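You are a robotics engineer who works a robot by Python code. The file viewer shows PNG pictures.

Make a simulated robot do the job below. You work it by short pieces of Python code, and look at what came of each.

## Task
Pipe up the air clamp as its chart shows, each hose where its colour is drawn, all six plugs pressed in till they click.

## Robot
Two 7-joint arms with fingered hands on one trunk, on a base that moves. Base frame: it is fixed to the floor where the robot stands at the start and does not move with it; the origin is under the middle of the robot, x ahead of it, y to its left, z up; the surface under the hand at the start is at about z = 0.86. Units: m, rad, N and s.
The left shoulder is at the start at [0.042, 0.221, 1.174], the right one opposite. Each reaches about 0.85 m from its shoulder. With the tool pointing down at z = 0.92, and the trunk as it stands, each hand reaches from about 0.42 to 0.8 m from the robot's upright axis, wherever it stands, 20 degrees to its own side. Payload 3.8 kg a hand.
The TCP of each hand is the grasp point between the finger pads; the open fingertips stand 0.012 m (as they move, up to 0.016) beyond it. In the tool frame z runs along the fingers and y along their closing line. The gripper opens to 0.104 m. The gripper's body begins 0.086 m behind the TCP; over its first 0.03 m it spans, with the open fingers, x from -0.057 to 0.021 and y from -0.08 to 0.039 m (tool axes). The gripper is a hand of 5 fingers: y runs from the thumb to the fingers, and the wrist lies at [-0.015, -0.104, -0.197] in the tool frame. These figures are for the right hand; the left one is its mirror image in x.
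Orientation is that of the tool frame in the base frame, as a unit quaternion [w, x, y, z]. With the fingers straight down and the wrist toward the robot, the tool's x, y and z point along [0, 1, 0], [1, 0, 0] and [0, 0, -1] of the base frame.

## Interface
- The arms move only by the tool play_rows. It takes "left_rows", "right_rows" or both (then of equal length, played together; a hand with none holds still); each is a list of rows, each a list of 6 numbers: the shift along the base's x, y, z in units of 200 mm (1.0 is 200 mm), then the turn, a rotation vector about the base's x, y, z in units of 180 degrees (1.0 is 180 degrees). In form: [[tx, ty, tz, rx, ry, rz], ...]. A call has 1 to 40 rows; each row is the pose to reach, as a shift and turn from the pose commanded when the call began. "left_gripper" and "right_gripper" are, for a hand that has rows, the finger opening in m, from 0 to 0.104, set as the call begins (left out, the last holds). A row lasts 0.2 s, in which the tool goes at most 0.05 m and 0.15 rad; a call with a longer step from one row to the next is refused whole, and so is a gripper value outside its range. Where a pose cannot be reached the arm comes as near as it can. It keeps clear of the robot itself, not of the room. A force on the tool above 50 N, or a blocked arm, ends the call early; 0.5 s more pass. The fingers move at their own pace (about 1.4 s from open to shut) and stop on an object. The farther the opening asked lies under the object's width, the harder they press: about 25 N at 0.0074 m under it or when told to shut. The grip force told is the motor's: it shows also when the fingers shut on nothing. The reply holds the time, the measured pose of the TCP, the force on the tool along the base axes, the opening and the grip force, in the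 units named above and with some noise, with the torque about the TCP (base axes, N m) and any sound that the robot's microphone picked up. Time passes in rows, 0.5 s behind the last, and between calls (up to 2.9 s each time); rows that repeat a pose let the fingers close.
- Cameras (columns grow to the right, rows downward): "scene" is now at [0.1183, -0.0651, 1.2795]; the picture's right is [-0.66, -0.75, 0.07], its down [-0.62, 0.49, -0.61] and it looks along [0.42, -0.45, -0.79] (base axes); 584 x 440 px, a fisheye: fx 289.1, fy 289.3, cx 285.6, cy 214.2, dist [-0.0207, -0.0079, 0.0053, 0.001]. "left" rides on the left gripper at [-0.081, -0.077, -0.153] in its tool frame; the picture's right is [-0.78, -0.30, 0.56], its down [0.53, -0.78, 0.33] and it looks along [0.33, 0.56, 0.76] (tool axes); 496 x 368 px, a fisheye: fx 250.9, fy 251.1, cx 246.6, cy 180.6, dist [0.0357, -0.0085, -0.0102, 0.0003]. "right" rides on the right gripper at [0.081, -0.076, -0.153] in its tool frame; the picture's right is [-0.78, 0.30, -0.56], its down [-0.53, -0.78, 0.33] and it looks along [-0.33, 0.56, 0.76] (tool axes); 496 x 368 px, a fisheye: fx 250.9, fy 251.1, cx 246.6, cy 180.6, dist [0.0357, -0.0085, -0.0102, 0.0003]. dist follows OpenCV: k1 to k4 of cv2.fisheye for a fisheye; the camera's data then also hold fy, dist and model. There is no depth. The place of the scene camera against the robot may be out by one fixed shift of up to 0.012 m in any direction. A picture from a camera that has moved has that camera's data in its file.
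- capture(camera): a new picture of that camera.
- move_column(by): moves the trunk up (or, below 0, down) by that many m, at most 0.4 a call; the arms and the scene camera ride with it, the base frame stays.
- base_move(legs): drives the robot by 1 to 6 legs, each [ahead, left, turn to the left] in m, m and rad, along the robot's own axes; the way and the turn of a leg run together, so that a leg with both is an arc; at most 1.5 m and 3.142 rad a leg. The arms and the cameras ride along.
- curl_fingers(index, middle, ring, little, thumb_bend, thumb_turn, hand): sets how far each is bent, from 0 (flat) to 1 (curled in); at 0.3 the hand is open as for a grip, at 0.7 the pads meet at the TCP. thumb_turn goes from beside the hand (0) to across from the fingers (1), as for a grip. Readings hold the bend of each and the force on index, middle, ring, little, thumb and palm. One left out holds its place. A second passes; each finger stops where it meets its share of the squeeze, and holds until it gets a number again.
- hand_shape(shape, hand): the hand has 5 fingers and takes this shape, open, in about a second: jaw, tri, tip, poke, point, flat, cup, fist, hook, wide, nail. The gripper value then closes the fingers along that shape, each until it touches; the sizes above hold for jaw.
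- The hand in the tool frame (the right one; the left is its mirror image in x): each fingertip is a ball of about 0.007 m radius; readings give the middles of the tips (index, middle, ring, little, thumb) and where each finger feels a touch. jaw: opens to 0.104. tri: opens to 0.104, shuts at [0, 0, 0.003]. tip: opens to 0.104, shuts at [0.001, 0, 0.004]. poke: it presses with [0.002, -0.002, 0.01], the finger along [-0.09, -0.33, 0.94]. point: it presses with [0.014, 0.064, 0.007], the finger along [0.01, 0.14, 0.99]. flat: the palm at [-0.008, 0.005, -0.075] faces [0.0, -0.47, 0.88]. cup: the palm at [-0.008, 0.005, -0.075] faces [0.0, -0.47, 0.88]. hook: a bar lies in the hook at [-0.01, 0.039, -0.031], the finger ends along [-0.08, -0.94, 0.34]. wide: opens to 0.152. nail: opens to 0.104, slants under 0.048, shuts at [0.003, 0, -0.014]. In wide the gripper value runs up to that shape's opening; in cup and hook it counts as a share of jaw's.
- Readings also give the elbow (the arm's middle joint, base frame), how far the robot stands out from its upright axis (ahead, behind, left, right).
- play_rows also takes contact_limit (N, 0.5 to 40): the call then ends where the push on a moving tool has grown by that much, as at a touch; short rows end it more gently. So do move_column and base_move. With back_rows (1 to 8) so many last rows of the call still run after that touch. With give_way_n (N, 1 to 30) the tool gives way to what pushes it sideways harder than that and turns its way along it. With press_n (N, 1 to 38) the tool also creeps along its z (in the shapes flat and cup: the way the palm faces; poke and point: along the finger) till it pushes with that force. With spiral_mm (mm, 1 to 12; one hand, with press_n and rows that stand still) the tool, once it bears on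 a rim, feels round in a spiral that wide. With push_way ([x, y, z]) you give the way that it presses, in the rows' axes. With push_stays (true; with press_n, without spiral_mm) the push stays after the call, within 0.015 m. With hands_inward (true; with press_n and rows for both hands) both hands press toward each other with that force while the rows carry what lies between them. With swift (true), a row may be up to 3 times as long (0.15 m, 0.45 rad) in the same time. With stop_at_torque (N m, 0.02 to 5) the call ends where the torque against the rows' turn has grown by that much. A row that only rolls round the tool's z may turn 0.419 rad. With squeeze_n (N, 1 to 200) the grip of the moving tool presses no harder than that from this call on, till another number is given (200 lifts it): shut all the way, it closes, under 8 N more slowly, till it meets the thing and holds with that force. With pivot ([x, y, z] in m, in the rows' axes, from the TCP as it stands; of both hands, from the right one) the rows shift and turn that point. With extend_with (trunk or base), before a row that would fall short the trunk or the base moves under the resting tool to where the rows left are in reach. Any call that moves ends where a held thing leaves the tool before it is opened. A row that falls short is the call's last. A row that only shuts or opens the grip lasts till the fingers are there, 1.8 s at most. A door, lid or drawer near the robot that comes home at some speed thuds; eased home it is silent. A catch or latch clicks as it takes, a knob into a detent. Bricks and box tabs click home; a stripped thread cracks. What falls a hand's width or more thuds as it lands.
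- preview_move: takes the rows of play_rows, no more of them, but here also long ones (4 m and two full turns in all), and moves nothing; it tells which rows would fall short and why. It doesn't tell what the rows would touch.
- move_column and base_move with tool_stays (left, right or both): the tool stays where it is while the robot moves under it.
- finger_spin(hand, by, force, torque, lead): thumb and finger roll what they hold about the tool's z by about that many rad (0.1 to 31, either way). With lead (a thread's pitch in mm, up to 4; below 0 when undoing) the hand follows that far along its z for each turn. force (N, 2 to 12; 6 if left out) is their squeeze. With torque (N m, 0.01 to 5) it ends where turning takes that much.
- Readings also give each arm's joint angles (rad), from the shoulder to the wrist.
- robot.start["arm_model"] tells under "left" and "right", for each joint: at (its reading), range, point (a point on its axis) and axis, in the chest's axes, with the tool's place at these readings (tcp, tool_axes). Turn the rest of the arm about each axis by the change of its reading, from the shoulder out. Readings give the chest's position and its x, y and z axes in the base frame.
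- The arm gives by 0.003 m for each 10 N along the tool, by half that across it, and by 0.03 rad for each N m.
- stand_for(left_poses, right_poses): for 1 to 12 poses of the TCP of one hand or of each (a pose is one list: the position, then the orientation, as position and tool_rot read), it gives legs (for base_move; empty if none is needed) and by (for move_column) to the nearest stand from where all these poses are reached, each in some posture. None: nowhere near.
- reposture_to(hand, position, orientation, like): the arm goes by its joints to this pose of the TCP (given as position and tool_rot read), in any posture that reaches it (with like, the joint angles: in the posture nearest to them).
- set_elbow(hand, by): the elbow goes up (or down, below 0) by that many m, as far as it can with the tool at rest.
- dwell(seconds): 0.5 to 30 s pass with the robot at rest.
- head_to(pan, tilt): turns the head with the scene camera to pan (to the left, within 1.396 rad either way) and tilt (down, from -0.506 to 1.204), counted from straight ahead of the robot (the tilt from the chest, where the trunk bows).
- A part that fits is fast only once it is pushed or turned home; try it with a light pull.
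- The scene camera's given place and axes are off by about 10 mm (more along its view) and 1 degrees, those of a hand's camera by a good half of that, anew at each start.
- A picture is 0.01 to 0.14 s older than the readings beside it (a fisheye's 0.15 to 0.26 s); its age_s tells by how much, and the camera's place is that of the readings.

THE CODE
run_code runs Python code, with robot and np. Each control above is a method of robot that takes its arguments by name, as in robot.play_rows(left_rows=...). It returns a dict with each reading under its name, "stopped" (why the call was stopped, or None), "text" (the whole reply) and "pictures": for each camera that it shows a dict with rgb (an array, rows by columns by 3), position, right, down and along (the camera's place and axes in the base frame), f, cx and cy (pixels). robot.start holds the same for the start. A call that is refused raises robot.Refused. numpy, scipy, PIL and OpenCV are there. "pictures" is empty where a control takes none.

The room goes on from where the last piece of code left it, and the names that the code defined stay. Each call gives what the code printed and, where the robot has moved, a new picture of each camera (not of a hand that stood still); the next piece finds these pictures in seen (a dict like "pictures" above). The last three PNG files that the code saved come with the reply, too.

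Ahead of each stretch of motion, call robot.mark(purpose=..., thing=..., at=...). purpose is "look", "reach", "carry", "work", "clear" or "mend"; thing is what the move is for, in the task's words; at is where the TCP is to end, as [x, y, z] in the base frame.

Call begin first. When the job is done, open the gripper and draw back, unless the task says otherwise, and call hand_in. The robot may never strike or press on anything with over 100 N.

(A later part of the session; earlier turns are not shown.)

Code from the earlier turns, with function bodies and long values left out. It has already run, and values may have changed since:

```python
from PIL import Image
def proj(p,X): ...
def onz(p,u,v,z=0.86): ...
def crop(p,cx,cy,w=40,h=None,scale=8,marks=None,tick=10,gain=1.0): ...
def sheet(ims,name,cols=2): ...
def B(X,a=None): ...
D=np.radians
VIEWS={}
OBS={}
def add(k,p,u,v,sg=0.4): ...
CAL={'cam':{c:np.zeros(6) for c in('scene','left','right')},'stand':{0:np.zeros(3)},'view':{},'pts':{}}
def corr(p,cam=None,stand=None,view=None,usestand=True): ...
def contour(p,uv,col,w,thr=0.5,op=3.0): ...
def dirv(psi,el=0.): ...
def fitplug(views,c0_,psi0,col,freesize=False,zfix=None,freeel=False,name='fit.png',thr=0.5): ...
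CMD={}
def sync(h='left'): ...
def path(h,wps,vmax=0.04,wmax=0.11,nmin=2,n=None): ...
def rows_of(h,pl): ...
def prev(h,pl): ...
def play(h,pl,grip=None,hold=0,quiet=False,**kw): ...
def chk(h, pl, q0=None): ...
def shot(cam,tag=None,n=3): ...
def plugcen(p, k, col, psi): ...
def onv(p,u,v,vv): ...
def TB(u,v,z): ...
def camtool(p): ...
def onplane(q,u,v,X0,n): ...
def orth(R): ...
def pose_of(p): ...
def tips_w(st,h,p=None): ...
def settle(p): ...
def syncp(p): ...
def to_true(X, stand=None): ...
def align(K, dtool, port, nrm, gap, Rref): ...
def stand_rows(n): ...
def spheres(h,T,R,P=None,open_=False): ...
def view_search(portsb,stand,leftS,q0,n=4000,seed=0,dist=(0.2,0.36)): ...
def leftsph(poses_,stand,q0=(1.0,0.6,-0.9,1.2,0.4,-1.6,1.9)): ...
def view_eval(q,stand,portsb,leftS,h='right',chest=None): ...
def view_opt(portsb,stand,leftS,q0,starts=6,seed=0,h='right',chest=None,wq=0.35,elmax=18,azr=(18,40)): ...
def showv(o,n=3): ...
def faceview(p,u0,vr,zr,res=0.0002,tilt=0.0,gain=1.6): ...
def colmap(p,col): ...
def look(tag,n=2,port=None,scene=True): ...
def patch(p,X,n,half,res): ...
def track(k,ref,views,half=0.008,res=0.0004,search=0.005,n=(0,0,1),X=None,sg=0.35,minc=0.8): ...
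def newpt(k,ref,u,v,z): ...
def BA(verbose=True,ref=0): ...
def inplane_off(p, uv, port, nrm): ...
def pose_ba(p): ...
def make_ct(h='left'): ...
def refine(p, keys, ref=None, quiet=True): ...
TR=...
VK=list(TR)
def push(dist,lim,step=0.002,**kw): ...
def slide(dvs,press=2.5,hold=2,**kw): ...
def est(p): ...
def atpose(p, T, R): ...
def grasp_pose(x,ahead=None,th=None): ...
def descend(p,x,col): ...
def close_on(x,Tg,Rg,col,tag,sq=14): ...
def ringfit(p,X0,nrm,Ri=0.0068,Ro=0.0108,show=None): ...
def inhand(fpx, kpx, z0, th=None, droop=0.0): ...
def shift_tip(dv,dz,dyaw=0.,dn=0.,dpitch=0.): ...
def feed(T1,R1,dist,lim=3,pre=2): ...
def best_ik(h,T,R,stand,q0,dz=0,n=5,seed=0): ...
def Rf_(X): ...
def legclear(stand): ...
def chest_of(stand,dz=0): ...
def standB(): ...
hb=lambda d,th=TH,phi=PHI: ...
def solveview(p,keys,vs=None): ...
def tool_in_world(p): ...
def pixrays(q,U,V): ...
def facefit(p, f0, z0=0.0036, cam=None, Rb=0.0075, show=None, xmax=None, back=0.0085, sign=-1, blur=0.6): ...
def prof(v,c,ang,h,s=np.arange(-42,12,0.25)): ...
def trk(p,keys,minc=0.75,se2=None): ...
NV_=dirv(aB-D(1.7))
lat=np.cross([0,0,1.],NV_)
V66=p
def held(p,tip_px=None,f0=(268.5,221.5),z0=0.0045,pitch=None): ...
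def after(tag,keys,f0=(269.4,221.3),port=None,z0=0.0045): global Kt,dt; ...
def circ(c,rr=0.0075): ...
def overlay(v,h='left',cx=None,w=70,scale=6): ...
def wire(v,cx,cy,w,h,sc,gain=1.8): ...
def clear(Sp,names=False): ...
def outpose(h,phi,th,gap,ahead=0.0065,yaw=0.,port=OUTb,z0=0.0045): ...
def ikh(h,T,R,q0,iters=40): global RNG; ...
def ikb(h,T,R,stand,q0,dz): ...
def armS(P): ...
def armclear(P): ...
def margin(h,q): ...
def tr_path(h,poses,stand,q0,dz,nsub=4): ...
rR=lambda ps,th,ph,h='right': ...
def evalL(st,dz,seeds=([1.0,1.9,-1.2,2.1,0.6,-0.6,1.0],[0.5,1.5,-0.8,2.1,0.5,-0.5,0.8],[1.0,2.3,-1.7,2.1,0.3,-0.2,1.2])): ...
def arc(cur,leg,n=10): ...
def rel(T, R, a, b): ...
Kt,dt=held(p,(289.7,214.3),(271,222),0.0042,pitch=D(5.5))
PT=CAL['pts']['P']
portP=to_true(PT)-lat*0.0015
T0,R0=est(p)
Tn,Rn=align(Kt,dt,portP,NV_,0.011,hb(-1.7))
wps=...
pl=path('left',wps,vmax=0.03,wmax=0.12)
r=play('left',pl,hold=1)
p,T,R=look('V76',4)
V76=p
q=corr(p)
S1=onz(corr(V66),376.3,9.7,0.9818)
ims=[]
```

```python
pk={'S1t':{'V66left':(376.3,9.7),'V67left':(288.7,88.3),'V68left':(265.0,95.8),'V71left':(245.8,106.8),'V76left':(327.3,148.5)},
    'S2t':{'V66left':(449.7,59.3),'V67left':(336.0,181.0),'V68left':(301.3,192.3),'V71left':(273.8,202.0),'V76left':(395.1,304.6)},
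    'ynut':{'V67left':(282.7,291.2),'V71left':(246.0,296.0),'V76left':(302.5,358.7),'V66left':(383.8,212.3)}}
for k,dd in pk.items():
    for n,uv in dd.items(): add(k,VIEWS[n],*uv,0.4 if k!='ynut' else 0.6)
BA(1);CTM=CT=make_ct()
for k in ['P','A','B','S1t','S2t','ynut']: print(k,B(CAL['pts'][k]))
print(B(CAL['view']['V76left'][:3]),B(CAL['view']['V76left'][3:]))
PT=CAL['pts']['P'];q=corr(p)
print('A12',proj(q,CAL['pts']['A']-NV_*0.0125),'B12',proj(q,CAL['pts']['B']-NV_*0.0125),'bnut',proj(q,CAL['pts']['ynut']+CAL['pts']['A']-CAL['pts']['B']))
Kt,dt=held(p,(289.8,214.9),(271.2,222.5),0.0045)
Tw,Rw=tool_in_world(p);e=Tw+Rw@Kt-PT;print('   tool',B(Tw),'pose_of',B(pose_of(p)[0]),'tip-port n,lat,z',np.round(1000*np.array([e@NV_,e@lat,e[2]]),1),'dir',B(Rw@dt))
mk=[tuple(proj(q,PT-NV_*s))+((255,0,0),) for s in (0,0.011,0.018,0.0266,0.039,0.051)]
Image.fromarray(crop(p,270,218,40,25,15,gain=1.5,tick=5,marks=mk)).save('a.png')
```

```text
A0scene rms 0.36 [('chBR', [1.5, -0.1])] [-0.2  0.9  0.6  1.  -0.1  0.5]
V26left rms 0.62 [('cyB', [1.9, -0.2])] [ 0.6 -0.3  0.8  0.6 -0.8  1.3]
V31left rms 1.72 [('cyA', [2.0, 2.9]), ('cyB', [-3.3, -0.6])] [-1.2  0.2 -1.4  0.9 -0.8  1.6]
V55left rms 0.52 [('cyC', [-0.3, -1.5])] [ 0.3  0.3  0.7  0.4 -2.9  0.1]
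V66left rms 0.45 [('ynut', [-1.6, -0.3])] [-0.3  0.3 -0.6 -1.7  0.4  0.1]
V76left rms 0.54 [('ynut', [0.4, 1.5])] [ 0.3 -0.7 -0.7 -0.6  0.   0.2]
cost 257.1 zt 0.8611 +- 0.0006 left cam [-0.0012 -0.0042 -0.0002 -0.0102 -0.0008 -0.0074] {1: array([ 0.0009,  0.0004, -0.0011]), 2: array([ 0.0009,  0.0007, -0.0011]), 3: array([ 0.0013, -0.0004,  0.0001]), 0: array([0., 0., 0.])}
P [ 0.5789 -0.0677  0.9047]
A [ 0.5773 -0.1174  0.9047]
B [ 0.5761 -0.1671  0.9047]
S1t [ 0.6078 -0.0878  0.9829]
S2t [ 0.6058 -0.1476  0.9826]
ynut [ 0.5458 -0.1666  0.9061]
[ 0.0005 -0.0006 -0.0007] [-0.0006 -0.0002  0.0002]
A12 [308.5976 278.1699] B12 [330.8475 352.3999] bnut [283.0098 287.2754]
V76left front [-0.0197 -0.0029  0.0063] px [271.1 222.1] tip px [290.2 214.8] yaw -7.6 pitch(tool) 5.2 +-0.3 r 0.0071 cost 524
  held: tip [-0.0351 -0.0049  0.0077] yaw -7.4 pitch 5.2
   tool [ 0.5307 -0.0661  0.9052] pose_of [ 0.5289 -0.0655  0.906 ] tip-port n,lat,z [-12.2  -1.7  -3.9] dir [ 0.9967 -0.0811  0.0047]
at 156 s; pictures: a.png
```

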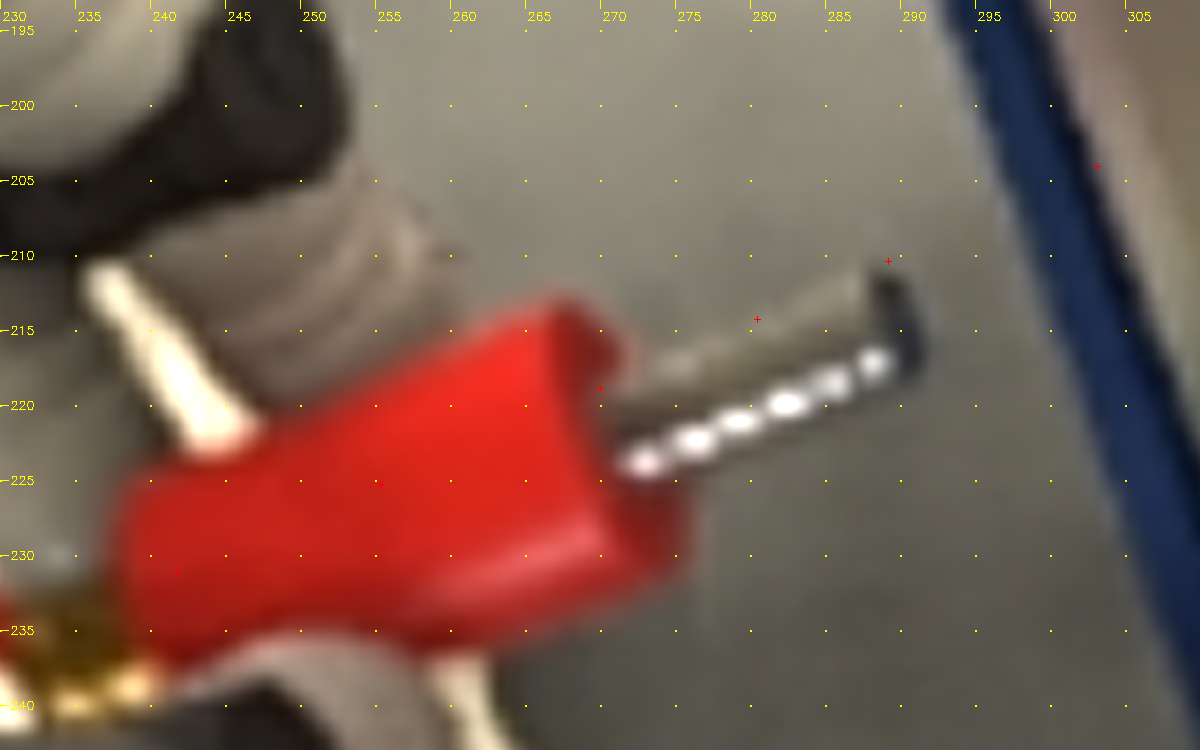

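```python
robot.mark(purpose='work',thing='red hose plug into valve P',at=[float(v) for v in CMD['left'][0]+NV_*0.028+[0,0,0.0037]])
Ta,Ra=shift_tip(0.0013,0.0026,D(1.9),dn=0.003);T1,R1=shift_tip(0.0019,0.0037,D(2.8),dn=0.006)
pl=[(Ta,Ra),(T1,R1)]+[(T1+NV_*0.002*(i+1),R1) for i in range(5)]
r=play('left',pl,contact_limit=3)
if r['stopped']: CMD['left']=(T1+NV_*((np.array(r['left_position'])-T1)@NV_),R1)
TR['S1t']=(V76,0.007,0.0004,0.004);TR['S2t']=(V76,0.007,0.0004,0.004)
PK=['S1t','S2t','gus2','footL']
p=after('V77',PK,(271.2,222.3))
```

```text
t=158.2 stopped=stopped in row 7 (left hand): the force on the tool changed by as much as was asked; the commanded pose now lies on the row's line, as far along as the tool got
left pos [ 0.4902 -0.2443  0.9112] bench [ 0.5436 -0.0667  0.9112] F [-2.4, 0.9, 0.2] Fb [-2.6  0.   0.2] T [-0.02, -0.01, 0.05] open 0.0075 grip 14.2 ff [7.8, 6.1, 0.0, 0.0, 12.2, 0.0]
   q [1.335, 0.836, -0.918, 0.897, 0.461, -1.676, 1.681] elbow_b [ 0.191 -0.189  1.079]
{'left_touch': [[-0.0089, 0.0038, 0.0038], [0.0082, 0.0047, 0.004], None, None, [0.001, -0.0092, 0.0033]], "left joints allow a turn about the tool's z of": [2.443, -0.349], 'stops so far': 1, 'stopped in row 7 (left hand)': "the force on the tool changed by as much as was asked; the commanded pose now lies on the row's line, as far along as the tool got"}
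   n=7 err_b [-0.0033  0.0001 -0.0009] rot [-0.005 -0.001 -0.004]
S1t [('V77left', 0.82)] S2t [] gus2 [('V77left', 0.94)] footL [('V77left', 0.98)] 
view V77left cost 1.4 [ 0.4 -1.6 -0.5] [-0.5 -0.4 -1.6] {'S1t': [0.0, 0.1], 'gus2': [-0.0, -0.2], 'footL': [0.1, 0.1]}
V77left front [-0.0193 -0.0046  0.0052] px [270.7 224. ] tip px [289.9 217.8] yaw -11.6 pitch(tool) 2.0 +-0.3 r 0.0071 cost 504
  held: tip [-0.0346 -0.0077  0.0057] yaw -11.4 pitch 2.0
   tool [ 0.5438 -0.0681  0.9103] pose_of [ 0.542  -0.0667  0.9109] tip-port n,lat,z [ 0.6 -4.5  3.1] dir [ 0.9929 -0.1046  0.056 ]
at 158 s; pictures: scene, left, a.png
```

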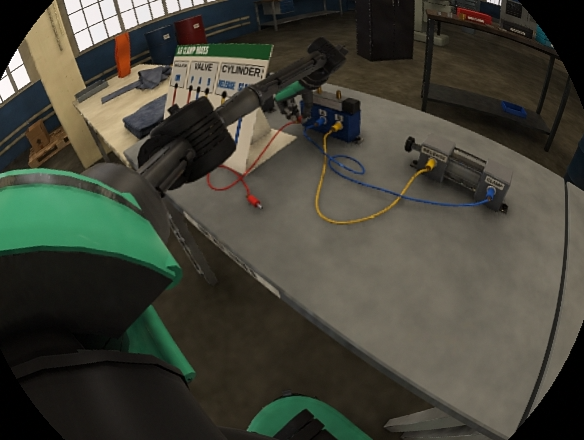

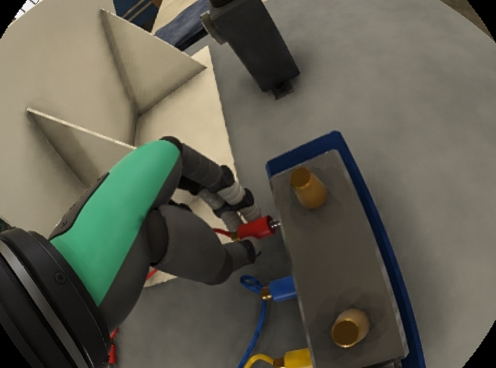

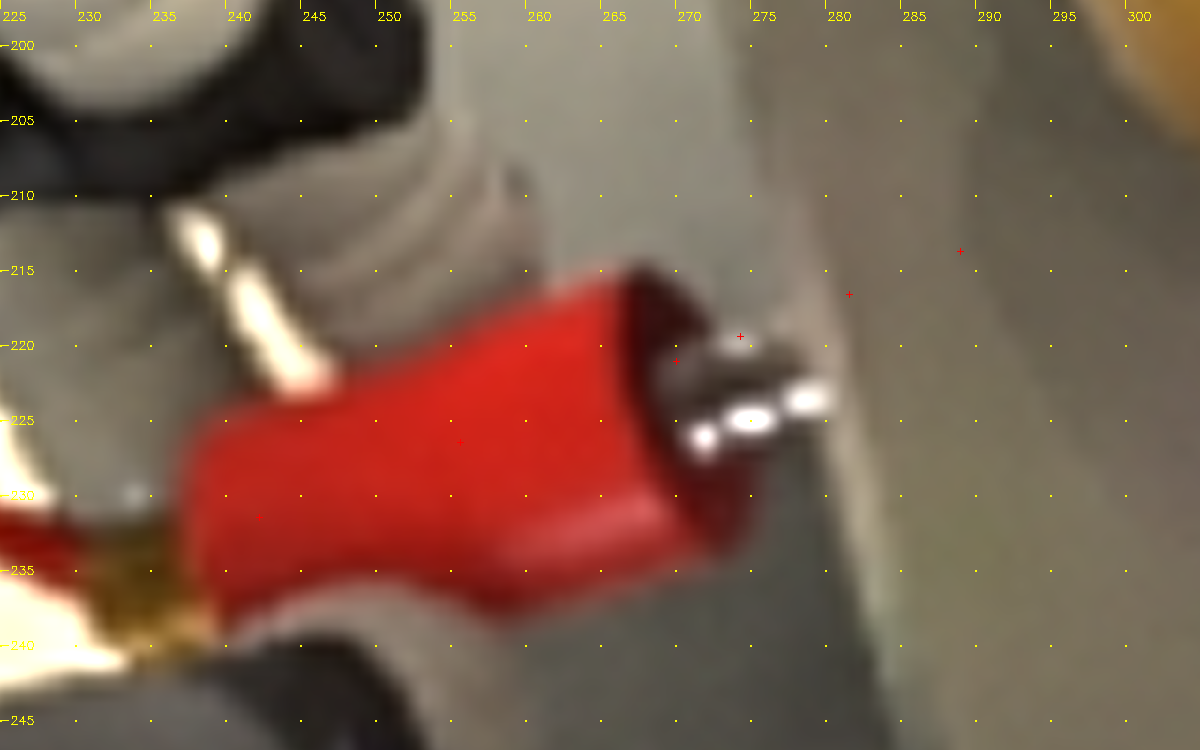

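```python
V77=p;q=corr(p);ims=[]
for k in ('S1t','S2t'):
    uv=proj(q,CAL['pts'][k]);ims.append(crop(p,uv[0],uv[1],22,22,9,gain=1.6,tick=5,marks=[tuple(uv)]))
uv=proj(q,CAL['pts']['A']-NV_*0.02);ims.append(crop(p,uv[0],uv[1],22,22,9,gain=1.6,tick=5,marks=[tuple(proj(q,CAL['pts']['A']-NV_*s)) for s in (0.0125,0.02,0.025,0.03)]))
sheet(ims,'a.png',3)
```

```text
at 158 s; pictures: a.png
```

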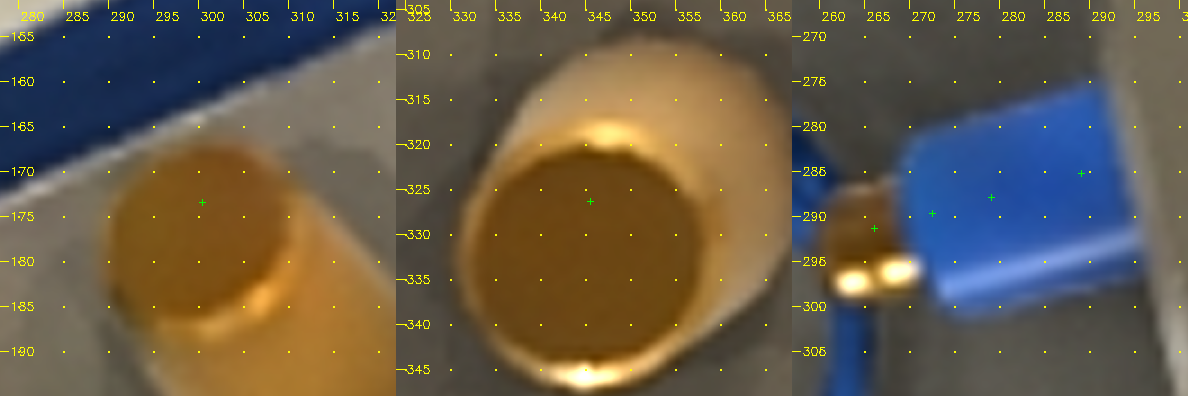

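```python
add('S1t',p,300.0,177.0,0.4);add('S2t',p,345.2,332.6,0.4)
solveview(p,PK,np.array([0.0015]*3+[0.003]*3));q=corr(p)
print('A12',proj(q,CAL['pts']['A']-NV_*0.0125))
for pt in (None,D(3.5)):
    Kt,dt=held(p,(290.0,218.6),(270.7,224),0.0045,pitch=pt)
    Tw,Rw=tool_in_world(p);e=Tw+Rw@Kt-PT;print('   tool',B(Tw),'tip-port n,lat,z',np.round(1000*np.array([e@NV_,e@lat,e[2]]),1),'dir',B(Rw@dt))
mk=[tuple(proj(q,PT-NV_*s))+((255,0,0),) for s in (0,0.006,0.012,0.0156,0.028,0.04)]
Image.fromarray(crop(p,265,222,40,25,15,gain=1.6,tick=5,marks=mk)).save('a.png')
```

```text
view V77left cost 0.8 [ 1.   0.4 -1.3] [-0.4 -0.  -0.3] {'S1t': [0.2, -0.0], 'S2t': [-0.1, -0.0], 'gus2': [-0.1, -0.0], 'footL': [0.1, 0.1]}
A12 [288.7756 287.9706]
V77left front [-0.0193 -0.0046  0.0052] px [270.7 224.1] tip px [289.9 217.8] yaw -11.5 pitch(tool) 2.1 +-0.3 r 0.0071 cost 490
  held: tip [-0.0345 -0.0082  0.0058] yaw -13.5 pitch 2.1
   tool [ 0.5442 -0.0662  0.9096] tip-port n,lat,z [ 1.  -3.2  2.3] dir [ 0.9889 -0.1388  0.0526]
V77left front [-0.0193 -0.0046  0.0052] px [270.7 224.1] tip px [289.9 217.8] yaw -11.5 pitch(tool) 2.1 +-0.3 r 0.0071 cost 490
  held: tip [-0.0343 -0.0079  0.0066] yaw -13.0 pitch 3.5
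   tool [ 0.5442 -0.0662  0.9096] tip-port n,lat,z [ 0.8 -2.9  1.4] dir [ 0.991  -0.1302  0.0296]
at 158 s; pictures: a.png
```

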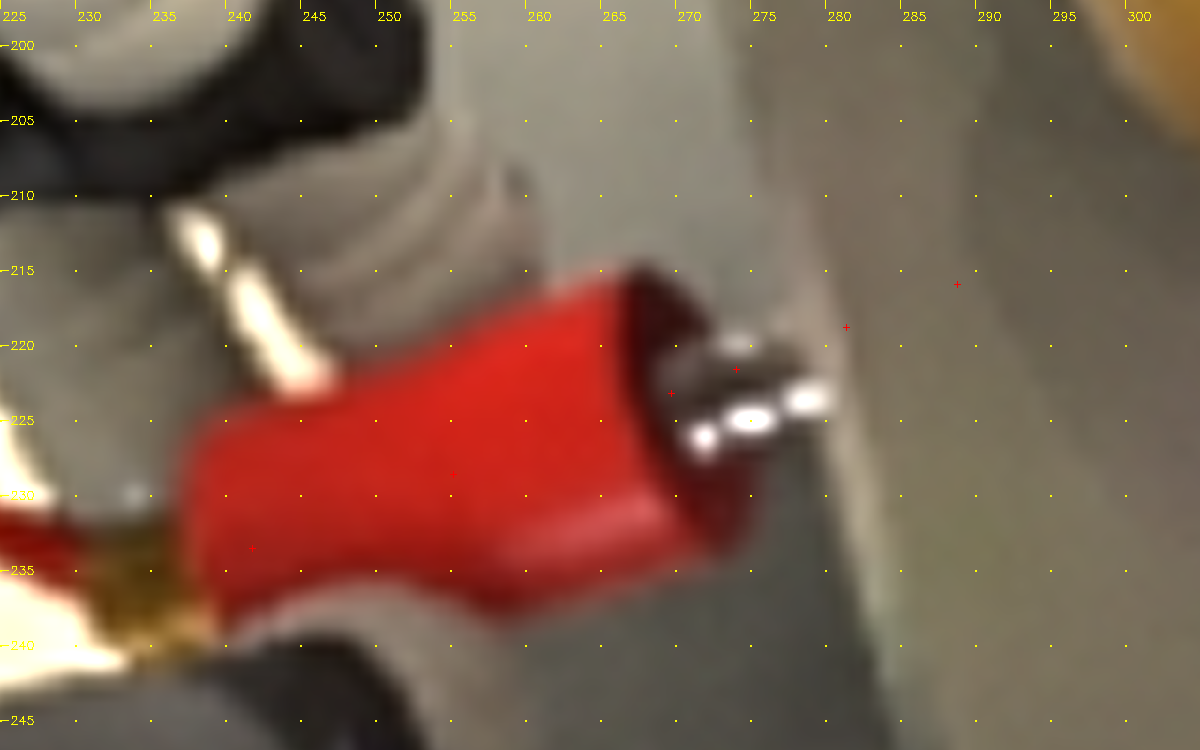

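```python
robot.mark(purpose='mend',thing='red hose plug, line up again at P',at=[float(v) for v in CMD['left'][0]-NV_*0.006])
Ta,Ra=shift_tip(0,0,dn=-0.003);T1,R1=shift_tip(0.0022,-0.001,D(4.5),dn=-0.0075,dpitch=D(-1.0))
r=play('left',[(Ta,Ra),(T1,R1)],hold=1);print(r['left_fingertips'])
p,T,R=look('V78',4);V78=p;trk(p,['gus2','footL']);q=corr(p);ims=[]
for k in ('S1t','S2t'):
    uv=proj(q,CAL['pts'][k]);ims.append(crop(p,uv[0],uv[1],22,22,9,gain=1.6,tick=5,marks=[tuple(uv)]))
uv=proj(q,CAL['pts']['A']-NV_*0.02);ims.append(crop(p,uv[0],uv[1],22,22,9,gain=1.6,tick=5,marks=[tuple(proj(q,CAL['pts']['A']-NV_*s)) for s in (0.0125,0.02,0.025,0.03)]))
sheet(ims,'b.png',3)
Image.fromarray(crop(p,265,222,40,25,15,gain=1.6,tick=5)).save('a.png')
```

```text
t=159.0 stopped=None
left pos [ 0.4844 -0.2418  0.91  ] bench [ 0.5373 -0.0662  0.91  ] F [-0.4, -0.1, 0.1] Fb [-0.3 -0.2  0.1] T [-0.01, 0.02, 0.02] open 0.0063 grip 14.3 ff [7.1, 7.1, 0.0, 0.1, 12.5, 0.0]
   q [1.346, 0.813, -0.918, 0.864, 0.443, -1.728, 1.73] elbow_b [ 0.197 -0.192  1.08 ]
{'left_touch': [[-0.0083, 0.0047, 0.0052], [0.0072, 0.0053, 0.004], None, None, [-0.0006, -0.0085, 0.0048]], "left joints allow a turn about the tool's z of": [2.443, -0.175], 'stops so far': 1}
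   n=3 err_b [ 0.0013  0.0008 -0.0017] rot [-0.002 -0.005 -0.004]
[[-0.0088, 0.0088, 0.004], [0.0085, 0.009, 0.0034], [0.0249, -0.0037, -0.0663], [0.0372, -0.0049, -0.0712], [0.0005, -0.0141, 0.0034]]
gus2 [('V78left', 0.95)] footL [('V78left', 0.99, 'x')]
at 159 s; pictures: scene, left, b.png, a.png
```

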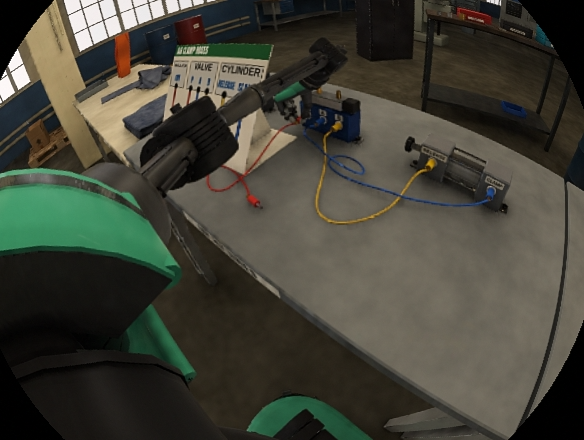

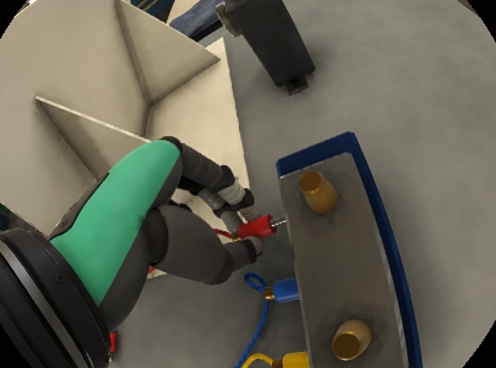

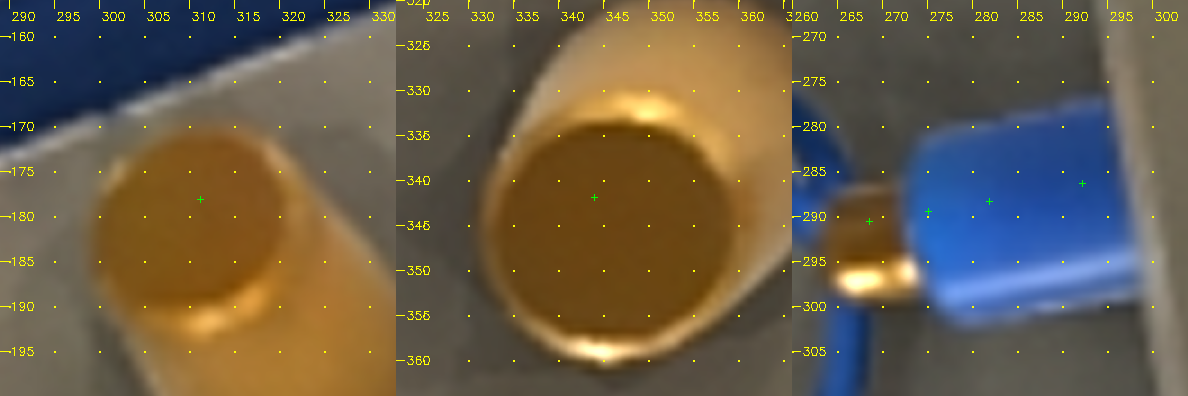

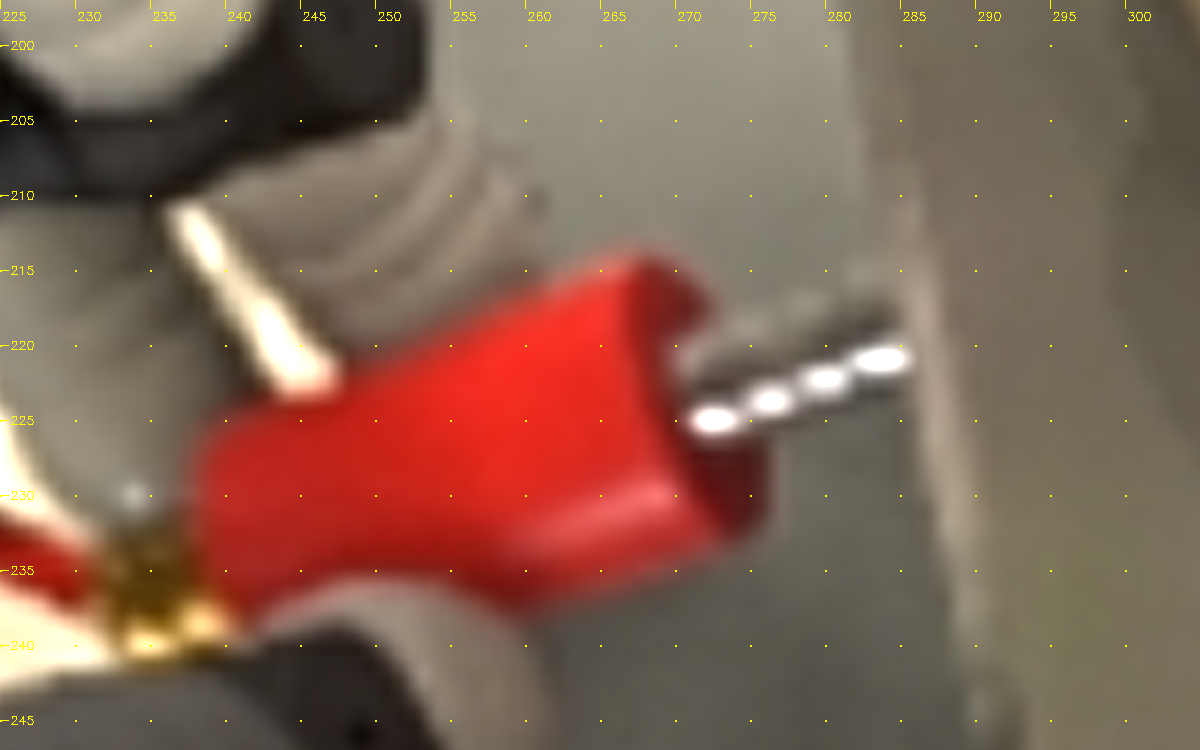

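```python
add('S1t',p,310.3,180.3,0.4);add('S2t',p,346.0,345.3,0.4)
rf,h,rs,se=TR['footL'];print(track('footL',rf,[p],half=h,res=rs,search=0.012,sg=0.5,minc=0.75))
solveview(p,PK,np.array([0.0015]*3+[0.003]*3));q=corr(p)
print('A12',proj(q,CAL['pts']['A']-NV_*0.0125))
Kt,dt=held(p,(290.4,216.5),(271.3,223.3),0.0045)
Tw,Rw=tool_in_world(p);e=Tw+Rw@Kt-PT;print('   tool',B(Tw),B(pose_of(p)[0]),'tip-port n,lat,z',np.round(1000*np.array([e@NV_,e@lat,e[2]]),1),'dir',B(Rw@dt))
mk=[tuple(proj(q,PT-NV_*s))+((255,0,0),) for s in (0,0.006,0.012,0.0216,0.034,0.046)]
Image.fromarray(crop(p,265,222,40,25,15,gain=1.6,tick=5,marks=mk)).save('a.png')
ps=shot('scene','V78',4);uv=proj(corr(ps),PT);Image.fromarray(crop(ps,uv[0]-15,uv[1]+15,45,35,12,gain=1.5)).save('b.png')
```

```text
[('V78left', 0.99)]
view V78left cost 6.0 [-0.2  0.5 -0.7] [  4.5   0.9 -16. ] {'S1t': [0.2, 0.1], 'S2t': [-0.1, -0.0], 'gus2': [-0.0, -0.5], 'footL': [-0.0, -0.0]}
A12 [292.5851 289.3856]
V78left front [-0.02   -0.0042  0.0055] px [271.5 223.2] tip px [290.6 216.3] yaw -9.4 pitch(tool) 2.7 +-0.3 r 0.0071 cost 506
  held: tip [-0.0354 -0.0068  0.0062] yaw -9.6 pitch 2.7
   tool [ 0.5381 -0.0661  0.9091] [ 0.5361 -0.0688  0.9095] tip-port n,lat,z [-4.4  0.7  1. ] dir [ 0.9995 -0.0042  0.031 ]
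at 159 s; pictures: a.png, b.png
```

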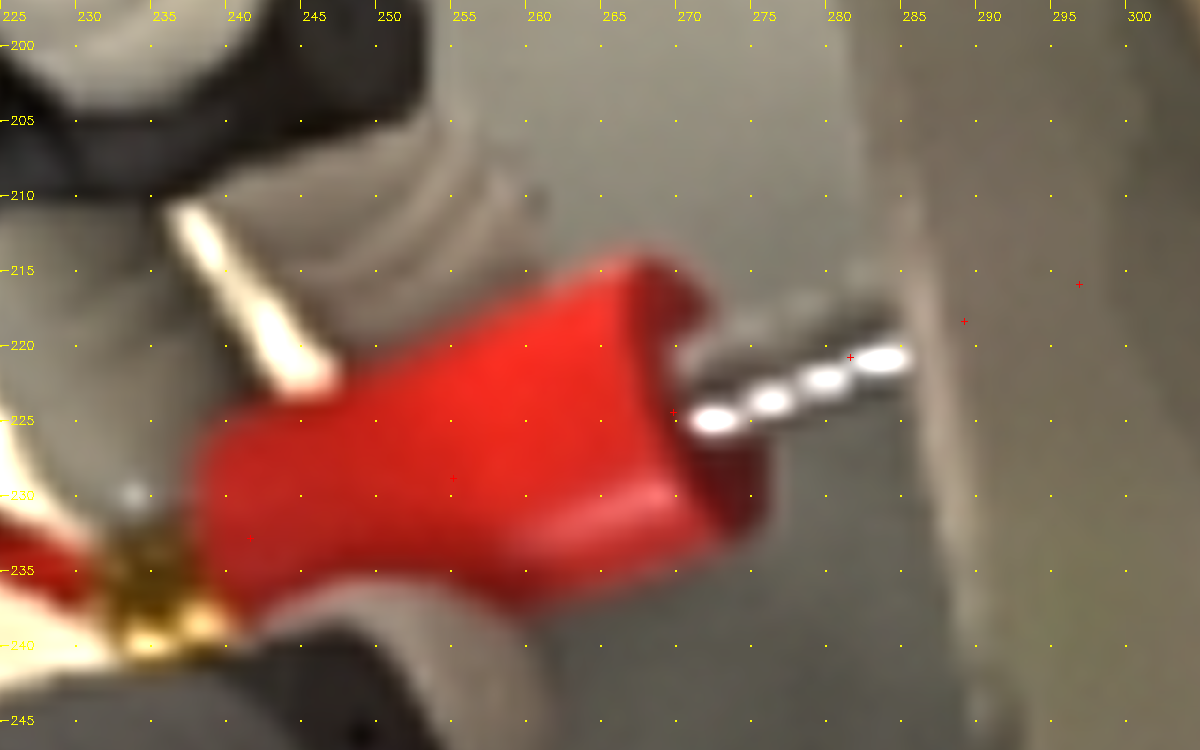

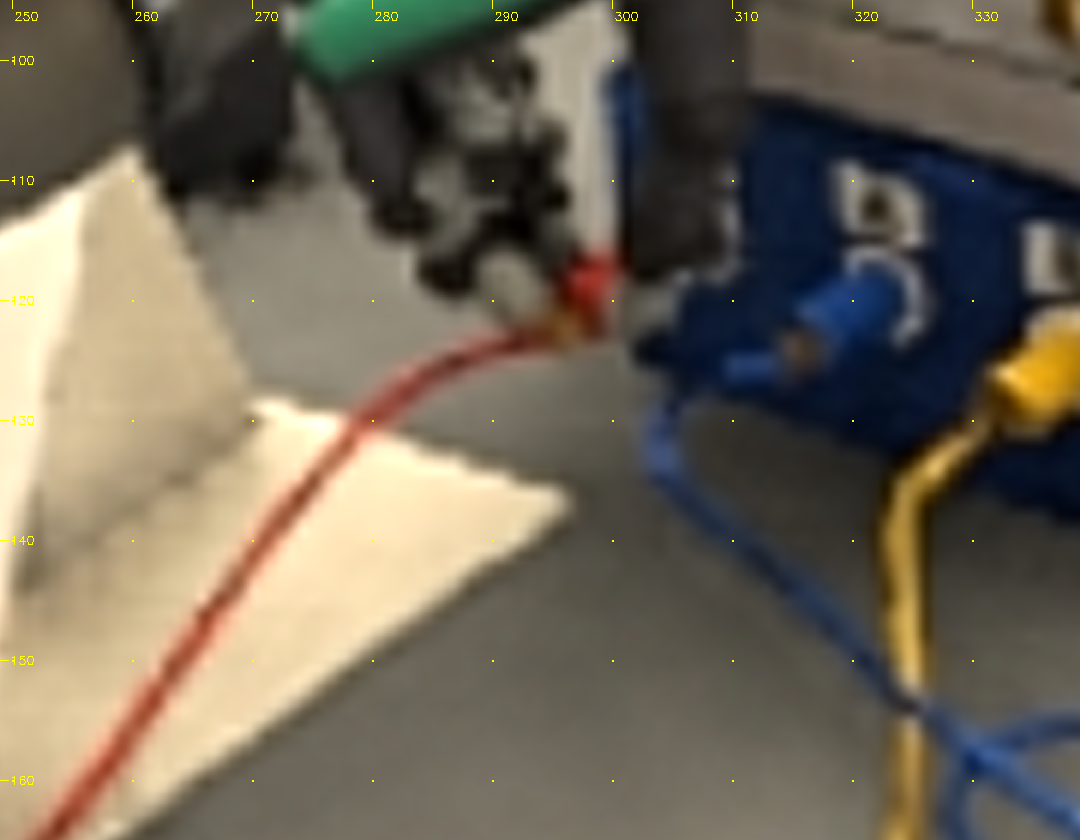

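```python
robot.mark(purpose='work',thing='red hose plug into valve P',at=[float(v) for v in CMD['left'][0]+NV_*0.021])
T1,R1=shift_tip(-0.0002,-0.0015,D(-1.5),dpitch=D(-1.2))
r,d=feed(T1,R1,0.010,lim=3,pre=2)
p,T,R=look('V79',3);V79=p;q=corr(p);ims=[];print(B(T))
for k in ('S1t','S2t'):
    uv=proj(q,CAL['pts'][k]);ims.append(crop(p,uv[0],uv[1],22,22,9,gain=1.6,tick=5,marks=[tuple(uv)]))
sheet(ims,'b.png',3)
Image.fromarray(crop(p,265,222,40,25,15,gain=1.6,tick=5)).save('a.png')
```

```text
t=160.9 stopped=None
left pos [ 0.4918 -0.2469  0.9098] bench [ 0.546  -0.0686  0.9098] F [0.2, 1.1, -0.1] Fb [-0.2  1.1 -0.1] T [-0.04, -0.01, 0.02] open 0.0058 grip 14.1 ff [8.1, 7.1, 0.0, 0.0, 12.5, 0.0]
   q [1.396, 0.749, -0.934, 0.738, 0.421, -1.689, 1.667] elbow_b [ 0.211 -0.21   1.085]
{'left_touch': [[-0.0087, 0.0051, 0.0058], [0.0066, 0.0049, 0.004], None, None, [-0.0005, -0.0093, 0.0054]], "left joints allow a turn about the tool's z of": [2.269, -0.175], 'stops so far': 1}
   n=7 err_b [-0.0001 -0.002  -0.0012] rot [-0.005  0.001  0.001]
   went 9.9 mm of 10.0 None
[ 0.5452 -0.0687  0.9095]
at 161 s; pictures: scene, left, b.png, a.png
```

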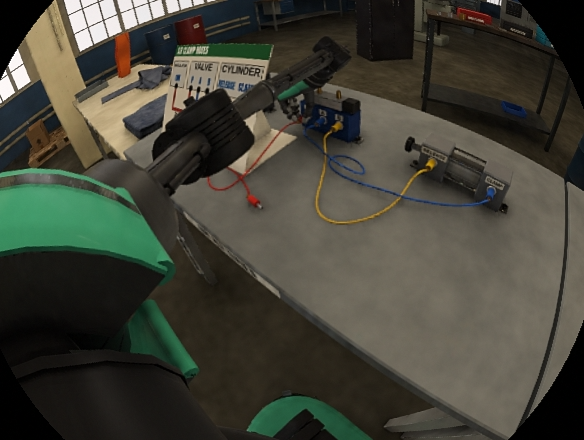

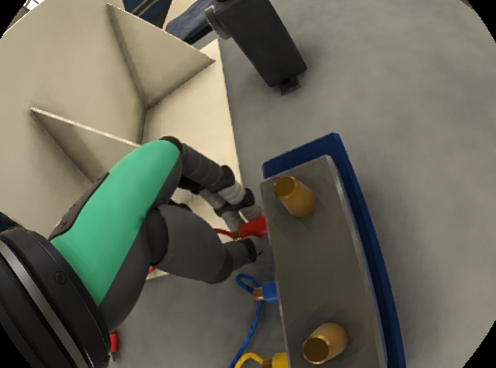

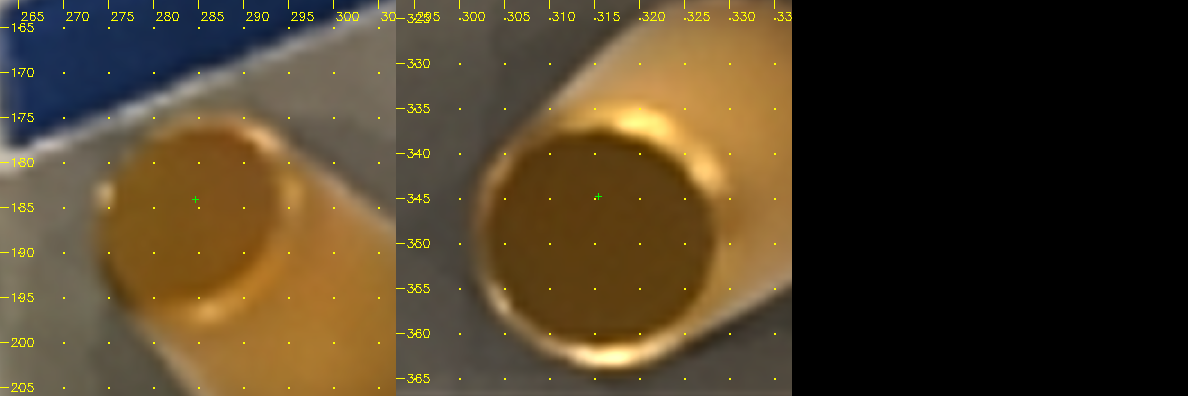

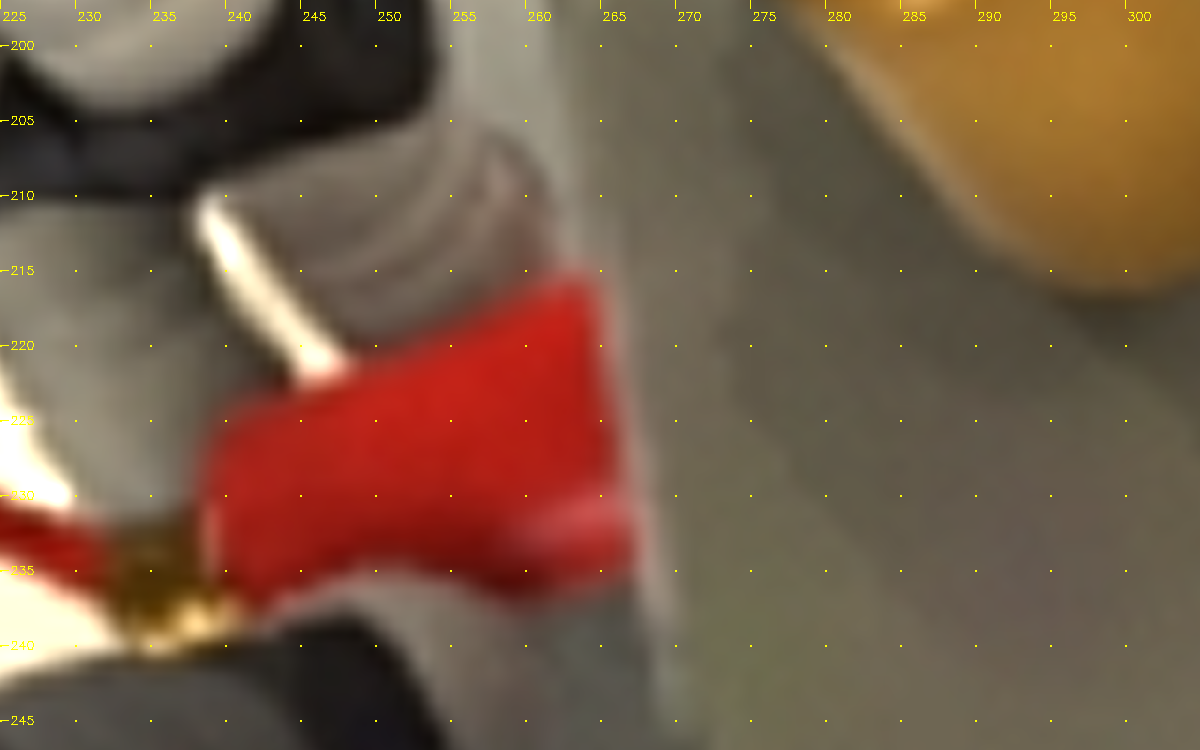

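```python
T0,R0=CMD['left']
pl=[(T0+NV_*0.002*(i+1),R0) for i in range(10)]
r=play('left',pl,contact_limit=19,squeeze_n=20);print(r.get('heard'))
p,T,R=look('V80',3);print(B(T),r['left_fingertips'])
Image.fromarray(crop(p,255,265,40,55,8,gain=1.6,tick=5)).save('a.png')
```

```text
t=163.7 stopped=stopped in row 10 (left hand): the force on the tool changed by as much as was asked; the commanded pose now lies on the row's line, as far along as the tool got
left pos [ 0.5019 -0.2463  0.9113] bench [ 0.5553 -0.0646  0.9113] F [-9.4, 2.8, 2.6] Fb [-9.8 -0.5  2.6] T [0.01, 0.06, 0.05] open 0.0026 grip 20.3 ff [9.1, 15.6, 0.0, 0.1, 19.4, 0.1]
   q [1.478, 0.641, -0.955, 0.504, 0.375, -1.614, 1.616] elbow_b [ 0.229 -0.237  1.098]
{'left_touch': [[-0.0067, 0.0028, 0.0049], [0.0062, 0.005, 0.0055], None, None, [0.0022, -0.0091, 0.005]], "left joints allow a turn about the tool's z of": [2.269, 0.0], 'stops so far': 1, 'stopped in row 10 (left hand)': "the force on the tool changed by as much as was asked; the commanded pose now lies on the row's line, as far along as the tool got"}
   n=10 err_b [-0.0108  0.0025  0.0003] rot [0.002 0.013 0.014]
None
[ 0.5541 -0.0643  0.9105] [[-0.0073, 0.0068, 0.0039], [0.0084, 0.0075, 0.0039], [0.0249, -0.0037, -0.0663], [0.0372, -0.0049, -0.0712], [0.0029, -0.0142, 0.0026]]
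at 164 s; pictures: scene, left, a.png
```

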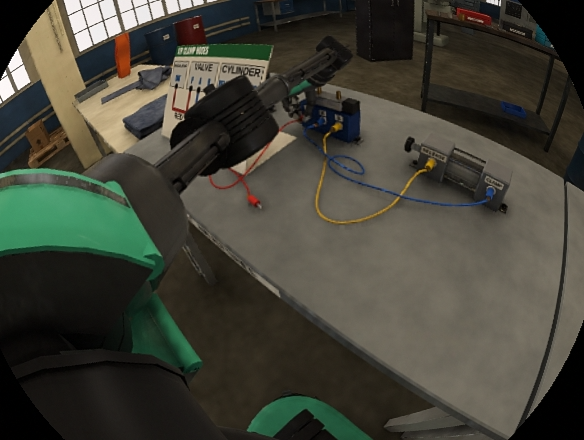

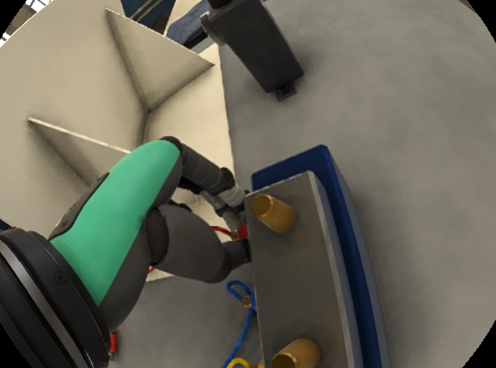

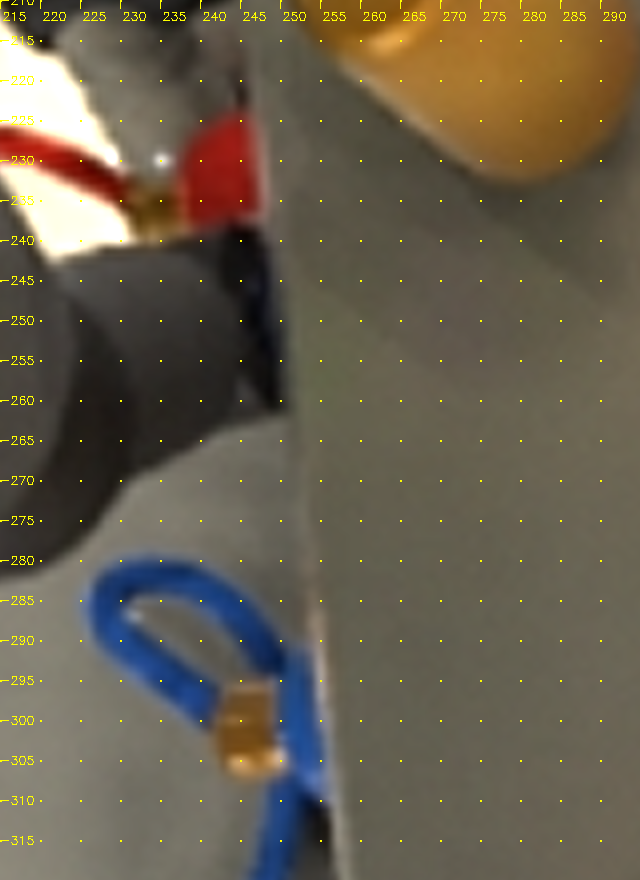

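```python
V80=p;q=corr(p);uv=proj(q,CAL['pts']['S1t']);Image.fromarray(crop(p,uv[0],uv[1],22,22,12,gain=1.6,tick=5,marks=[tuple(uv)])).save('b.png')
for k in ('gus2','footL'):
    rf,h,rs,se=TR[k];print(track(k,rf,[p],half=h,res=rs,search=0.012,sg=0.5,minc=0.75))
add('S1t',p,261.0,204.7,1.0)
solveview(p,PK,np.array([0.0015]*3+[0.003]*3));q=corr(p)
ims=[]
for k in 'PA':
    c_=CAL['pts'][k]-NV_*0.025;uv=proj(q,c_)
    ims.append(crop(p,uv[0],uv[1],18,18,16,gain=1.8,tick=5,marks=[tuple(a) for a in proj(q,circ(c_))]))
sheet(ims,'a.png',2);Tw,Rw=tool_in_world(p);print(B(Tw),'port in tool',Rw.T@(PT-Tw),Rw.T@NV_)
```

```text
[('V80left', 0.95)]
[('V80left', 0.87)]
view V80left cost 2.8 [ 1.2 -0.2 -0.1] [ 0.3 -0.6 -3.1] {'S1t': [0.1, 0.1], 'gus2': [-0.4, 0.2], 'footL': [1.1, -0.4]}
[ 0.5568 -0.064   0.9104] port in tool [-0.0208 -0.0076  0.0063] [-0.9801 -0.195   0.0375]
at 164 s; pictures: b.png, a.png
```

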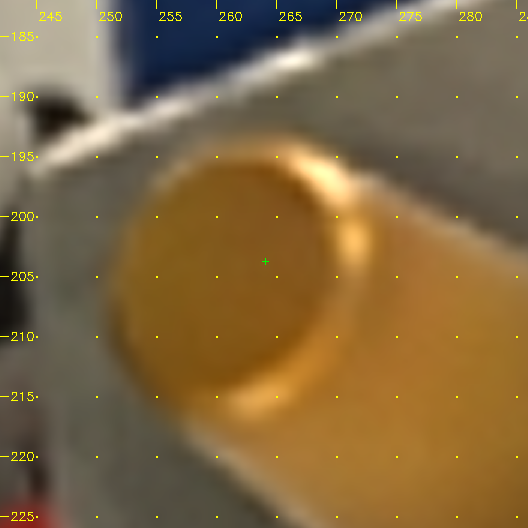

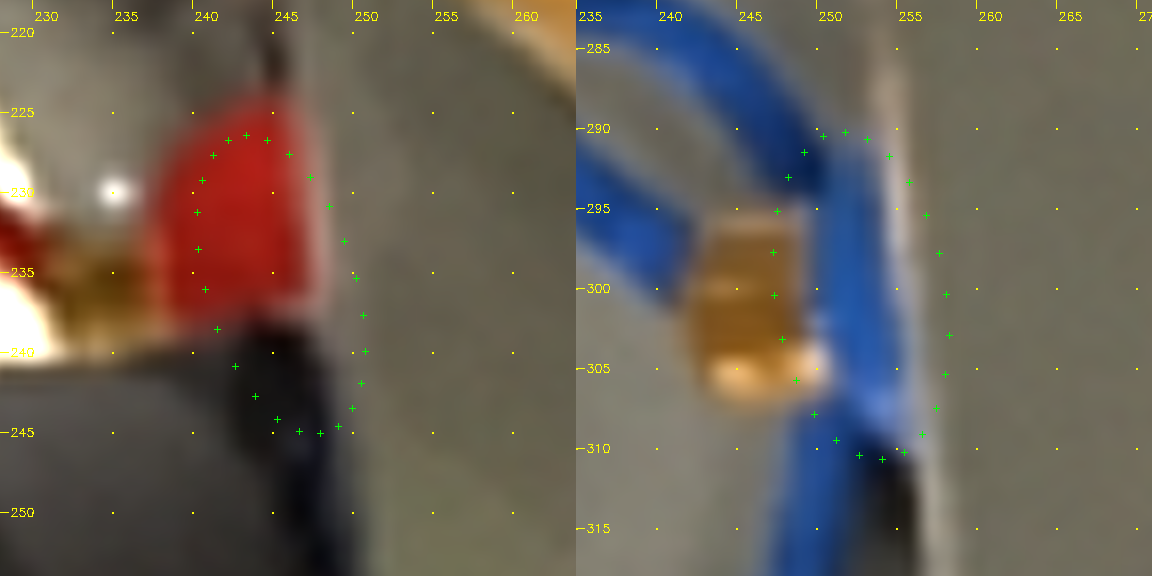

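```python
sync('left');T0,R0=CMD['left']
pl=[(T0+NV_*0.002*(i+1)-lat*0.002*min(1,(i+1)/2)-np.array([0,0,0.0006*min(1,(i+1)/2)]),R0) for i in range(6)]
r=play('left',pl,contact_limit=15);print(r.get('heard'))
p,T,R=look('V81',3);print(B(T),r['left_fingertips'])
Image.fromarray(crop(p,255,265,40,55,8,gain=1.6,tick=5)).save('a.png')
```

```text
t=165.4 stopped=None
left pos [ 0.5045 -0.2451  0.9119] bench [ 0.5574 -0.0626  0.9119] F [-24.0, 5.8, 2.6] Fb [-24.6  -2.5   2.6] T [0.01, 0.1, 0.08] open 0.0026 grip 20.5 ff [7.8, 21.3, 0.1, 0.0, 20.6, 0.1]
   q [1.609, 0.471, -1.031, 0.126, 0.386, -1.463, 1.553] elbow_b [ 0.248 -0.285  1.127]
{'left_touch': [[-0.007, 0.0029, 0.0048], [0.0057, 0.0057, 0.0045], None, None, [0.003, -0.0091, 0.0052]], 'left hand out of reach, approached as far as the arm can': 'row 6 (row 6: the arm is stretched; short by 0.004 m and 0.0 rad)', "left joints allow a turn about the tool's z of": [0.0, 0.0], 'stops so far': 1}
   n=6 err_b [-0.0099  0.0044  0.0012] rot [-0.003  0.009  0.01 ]
None
[ 0.5562 -0.0637  0.9115] [[-0.0073, 0.0068, 0.0039], [0.0084, 0.0075, 0.0039], [0.0249, -0.0037, -0.0663], [0.0372, -0.0049, -0.0712], [0.0028, -0.0137, 0.0035]]
at 165 s; pictures: scene, a.png
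```

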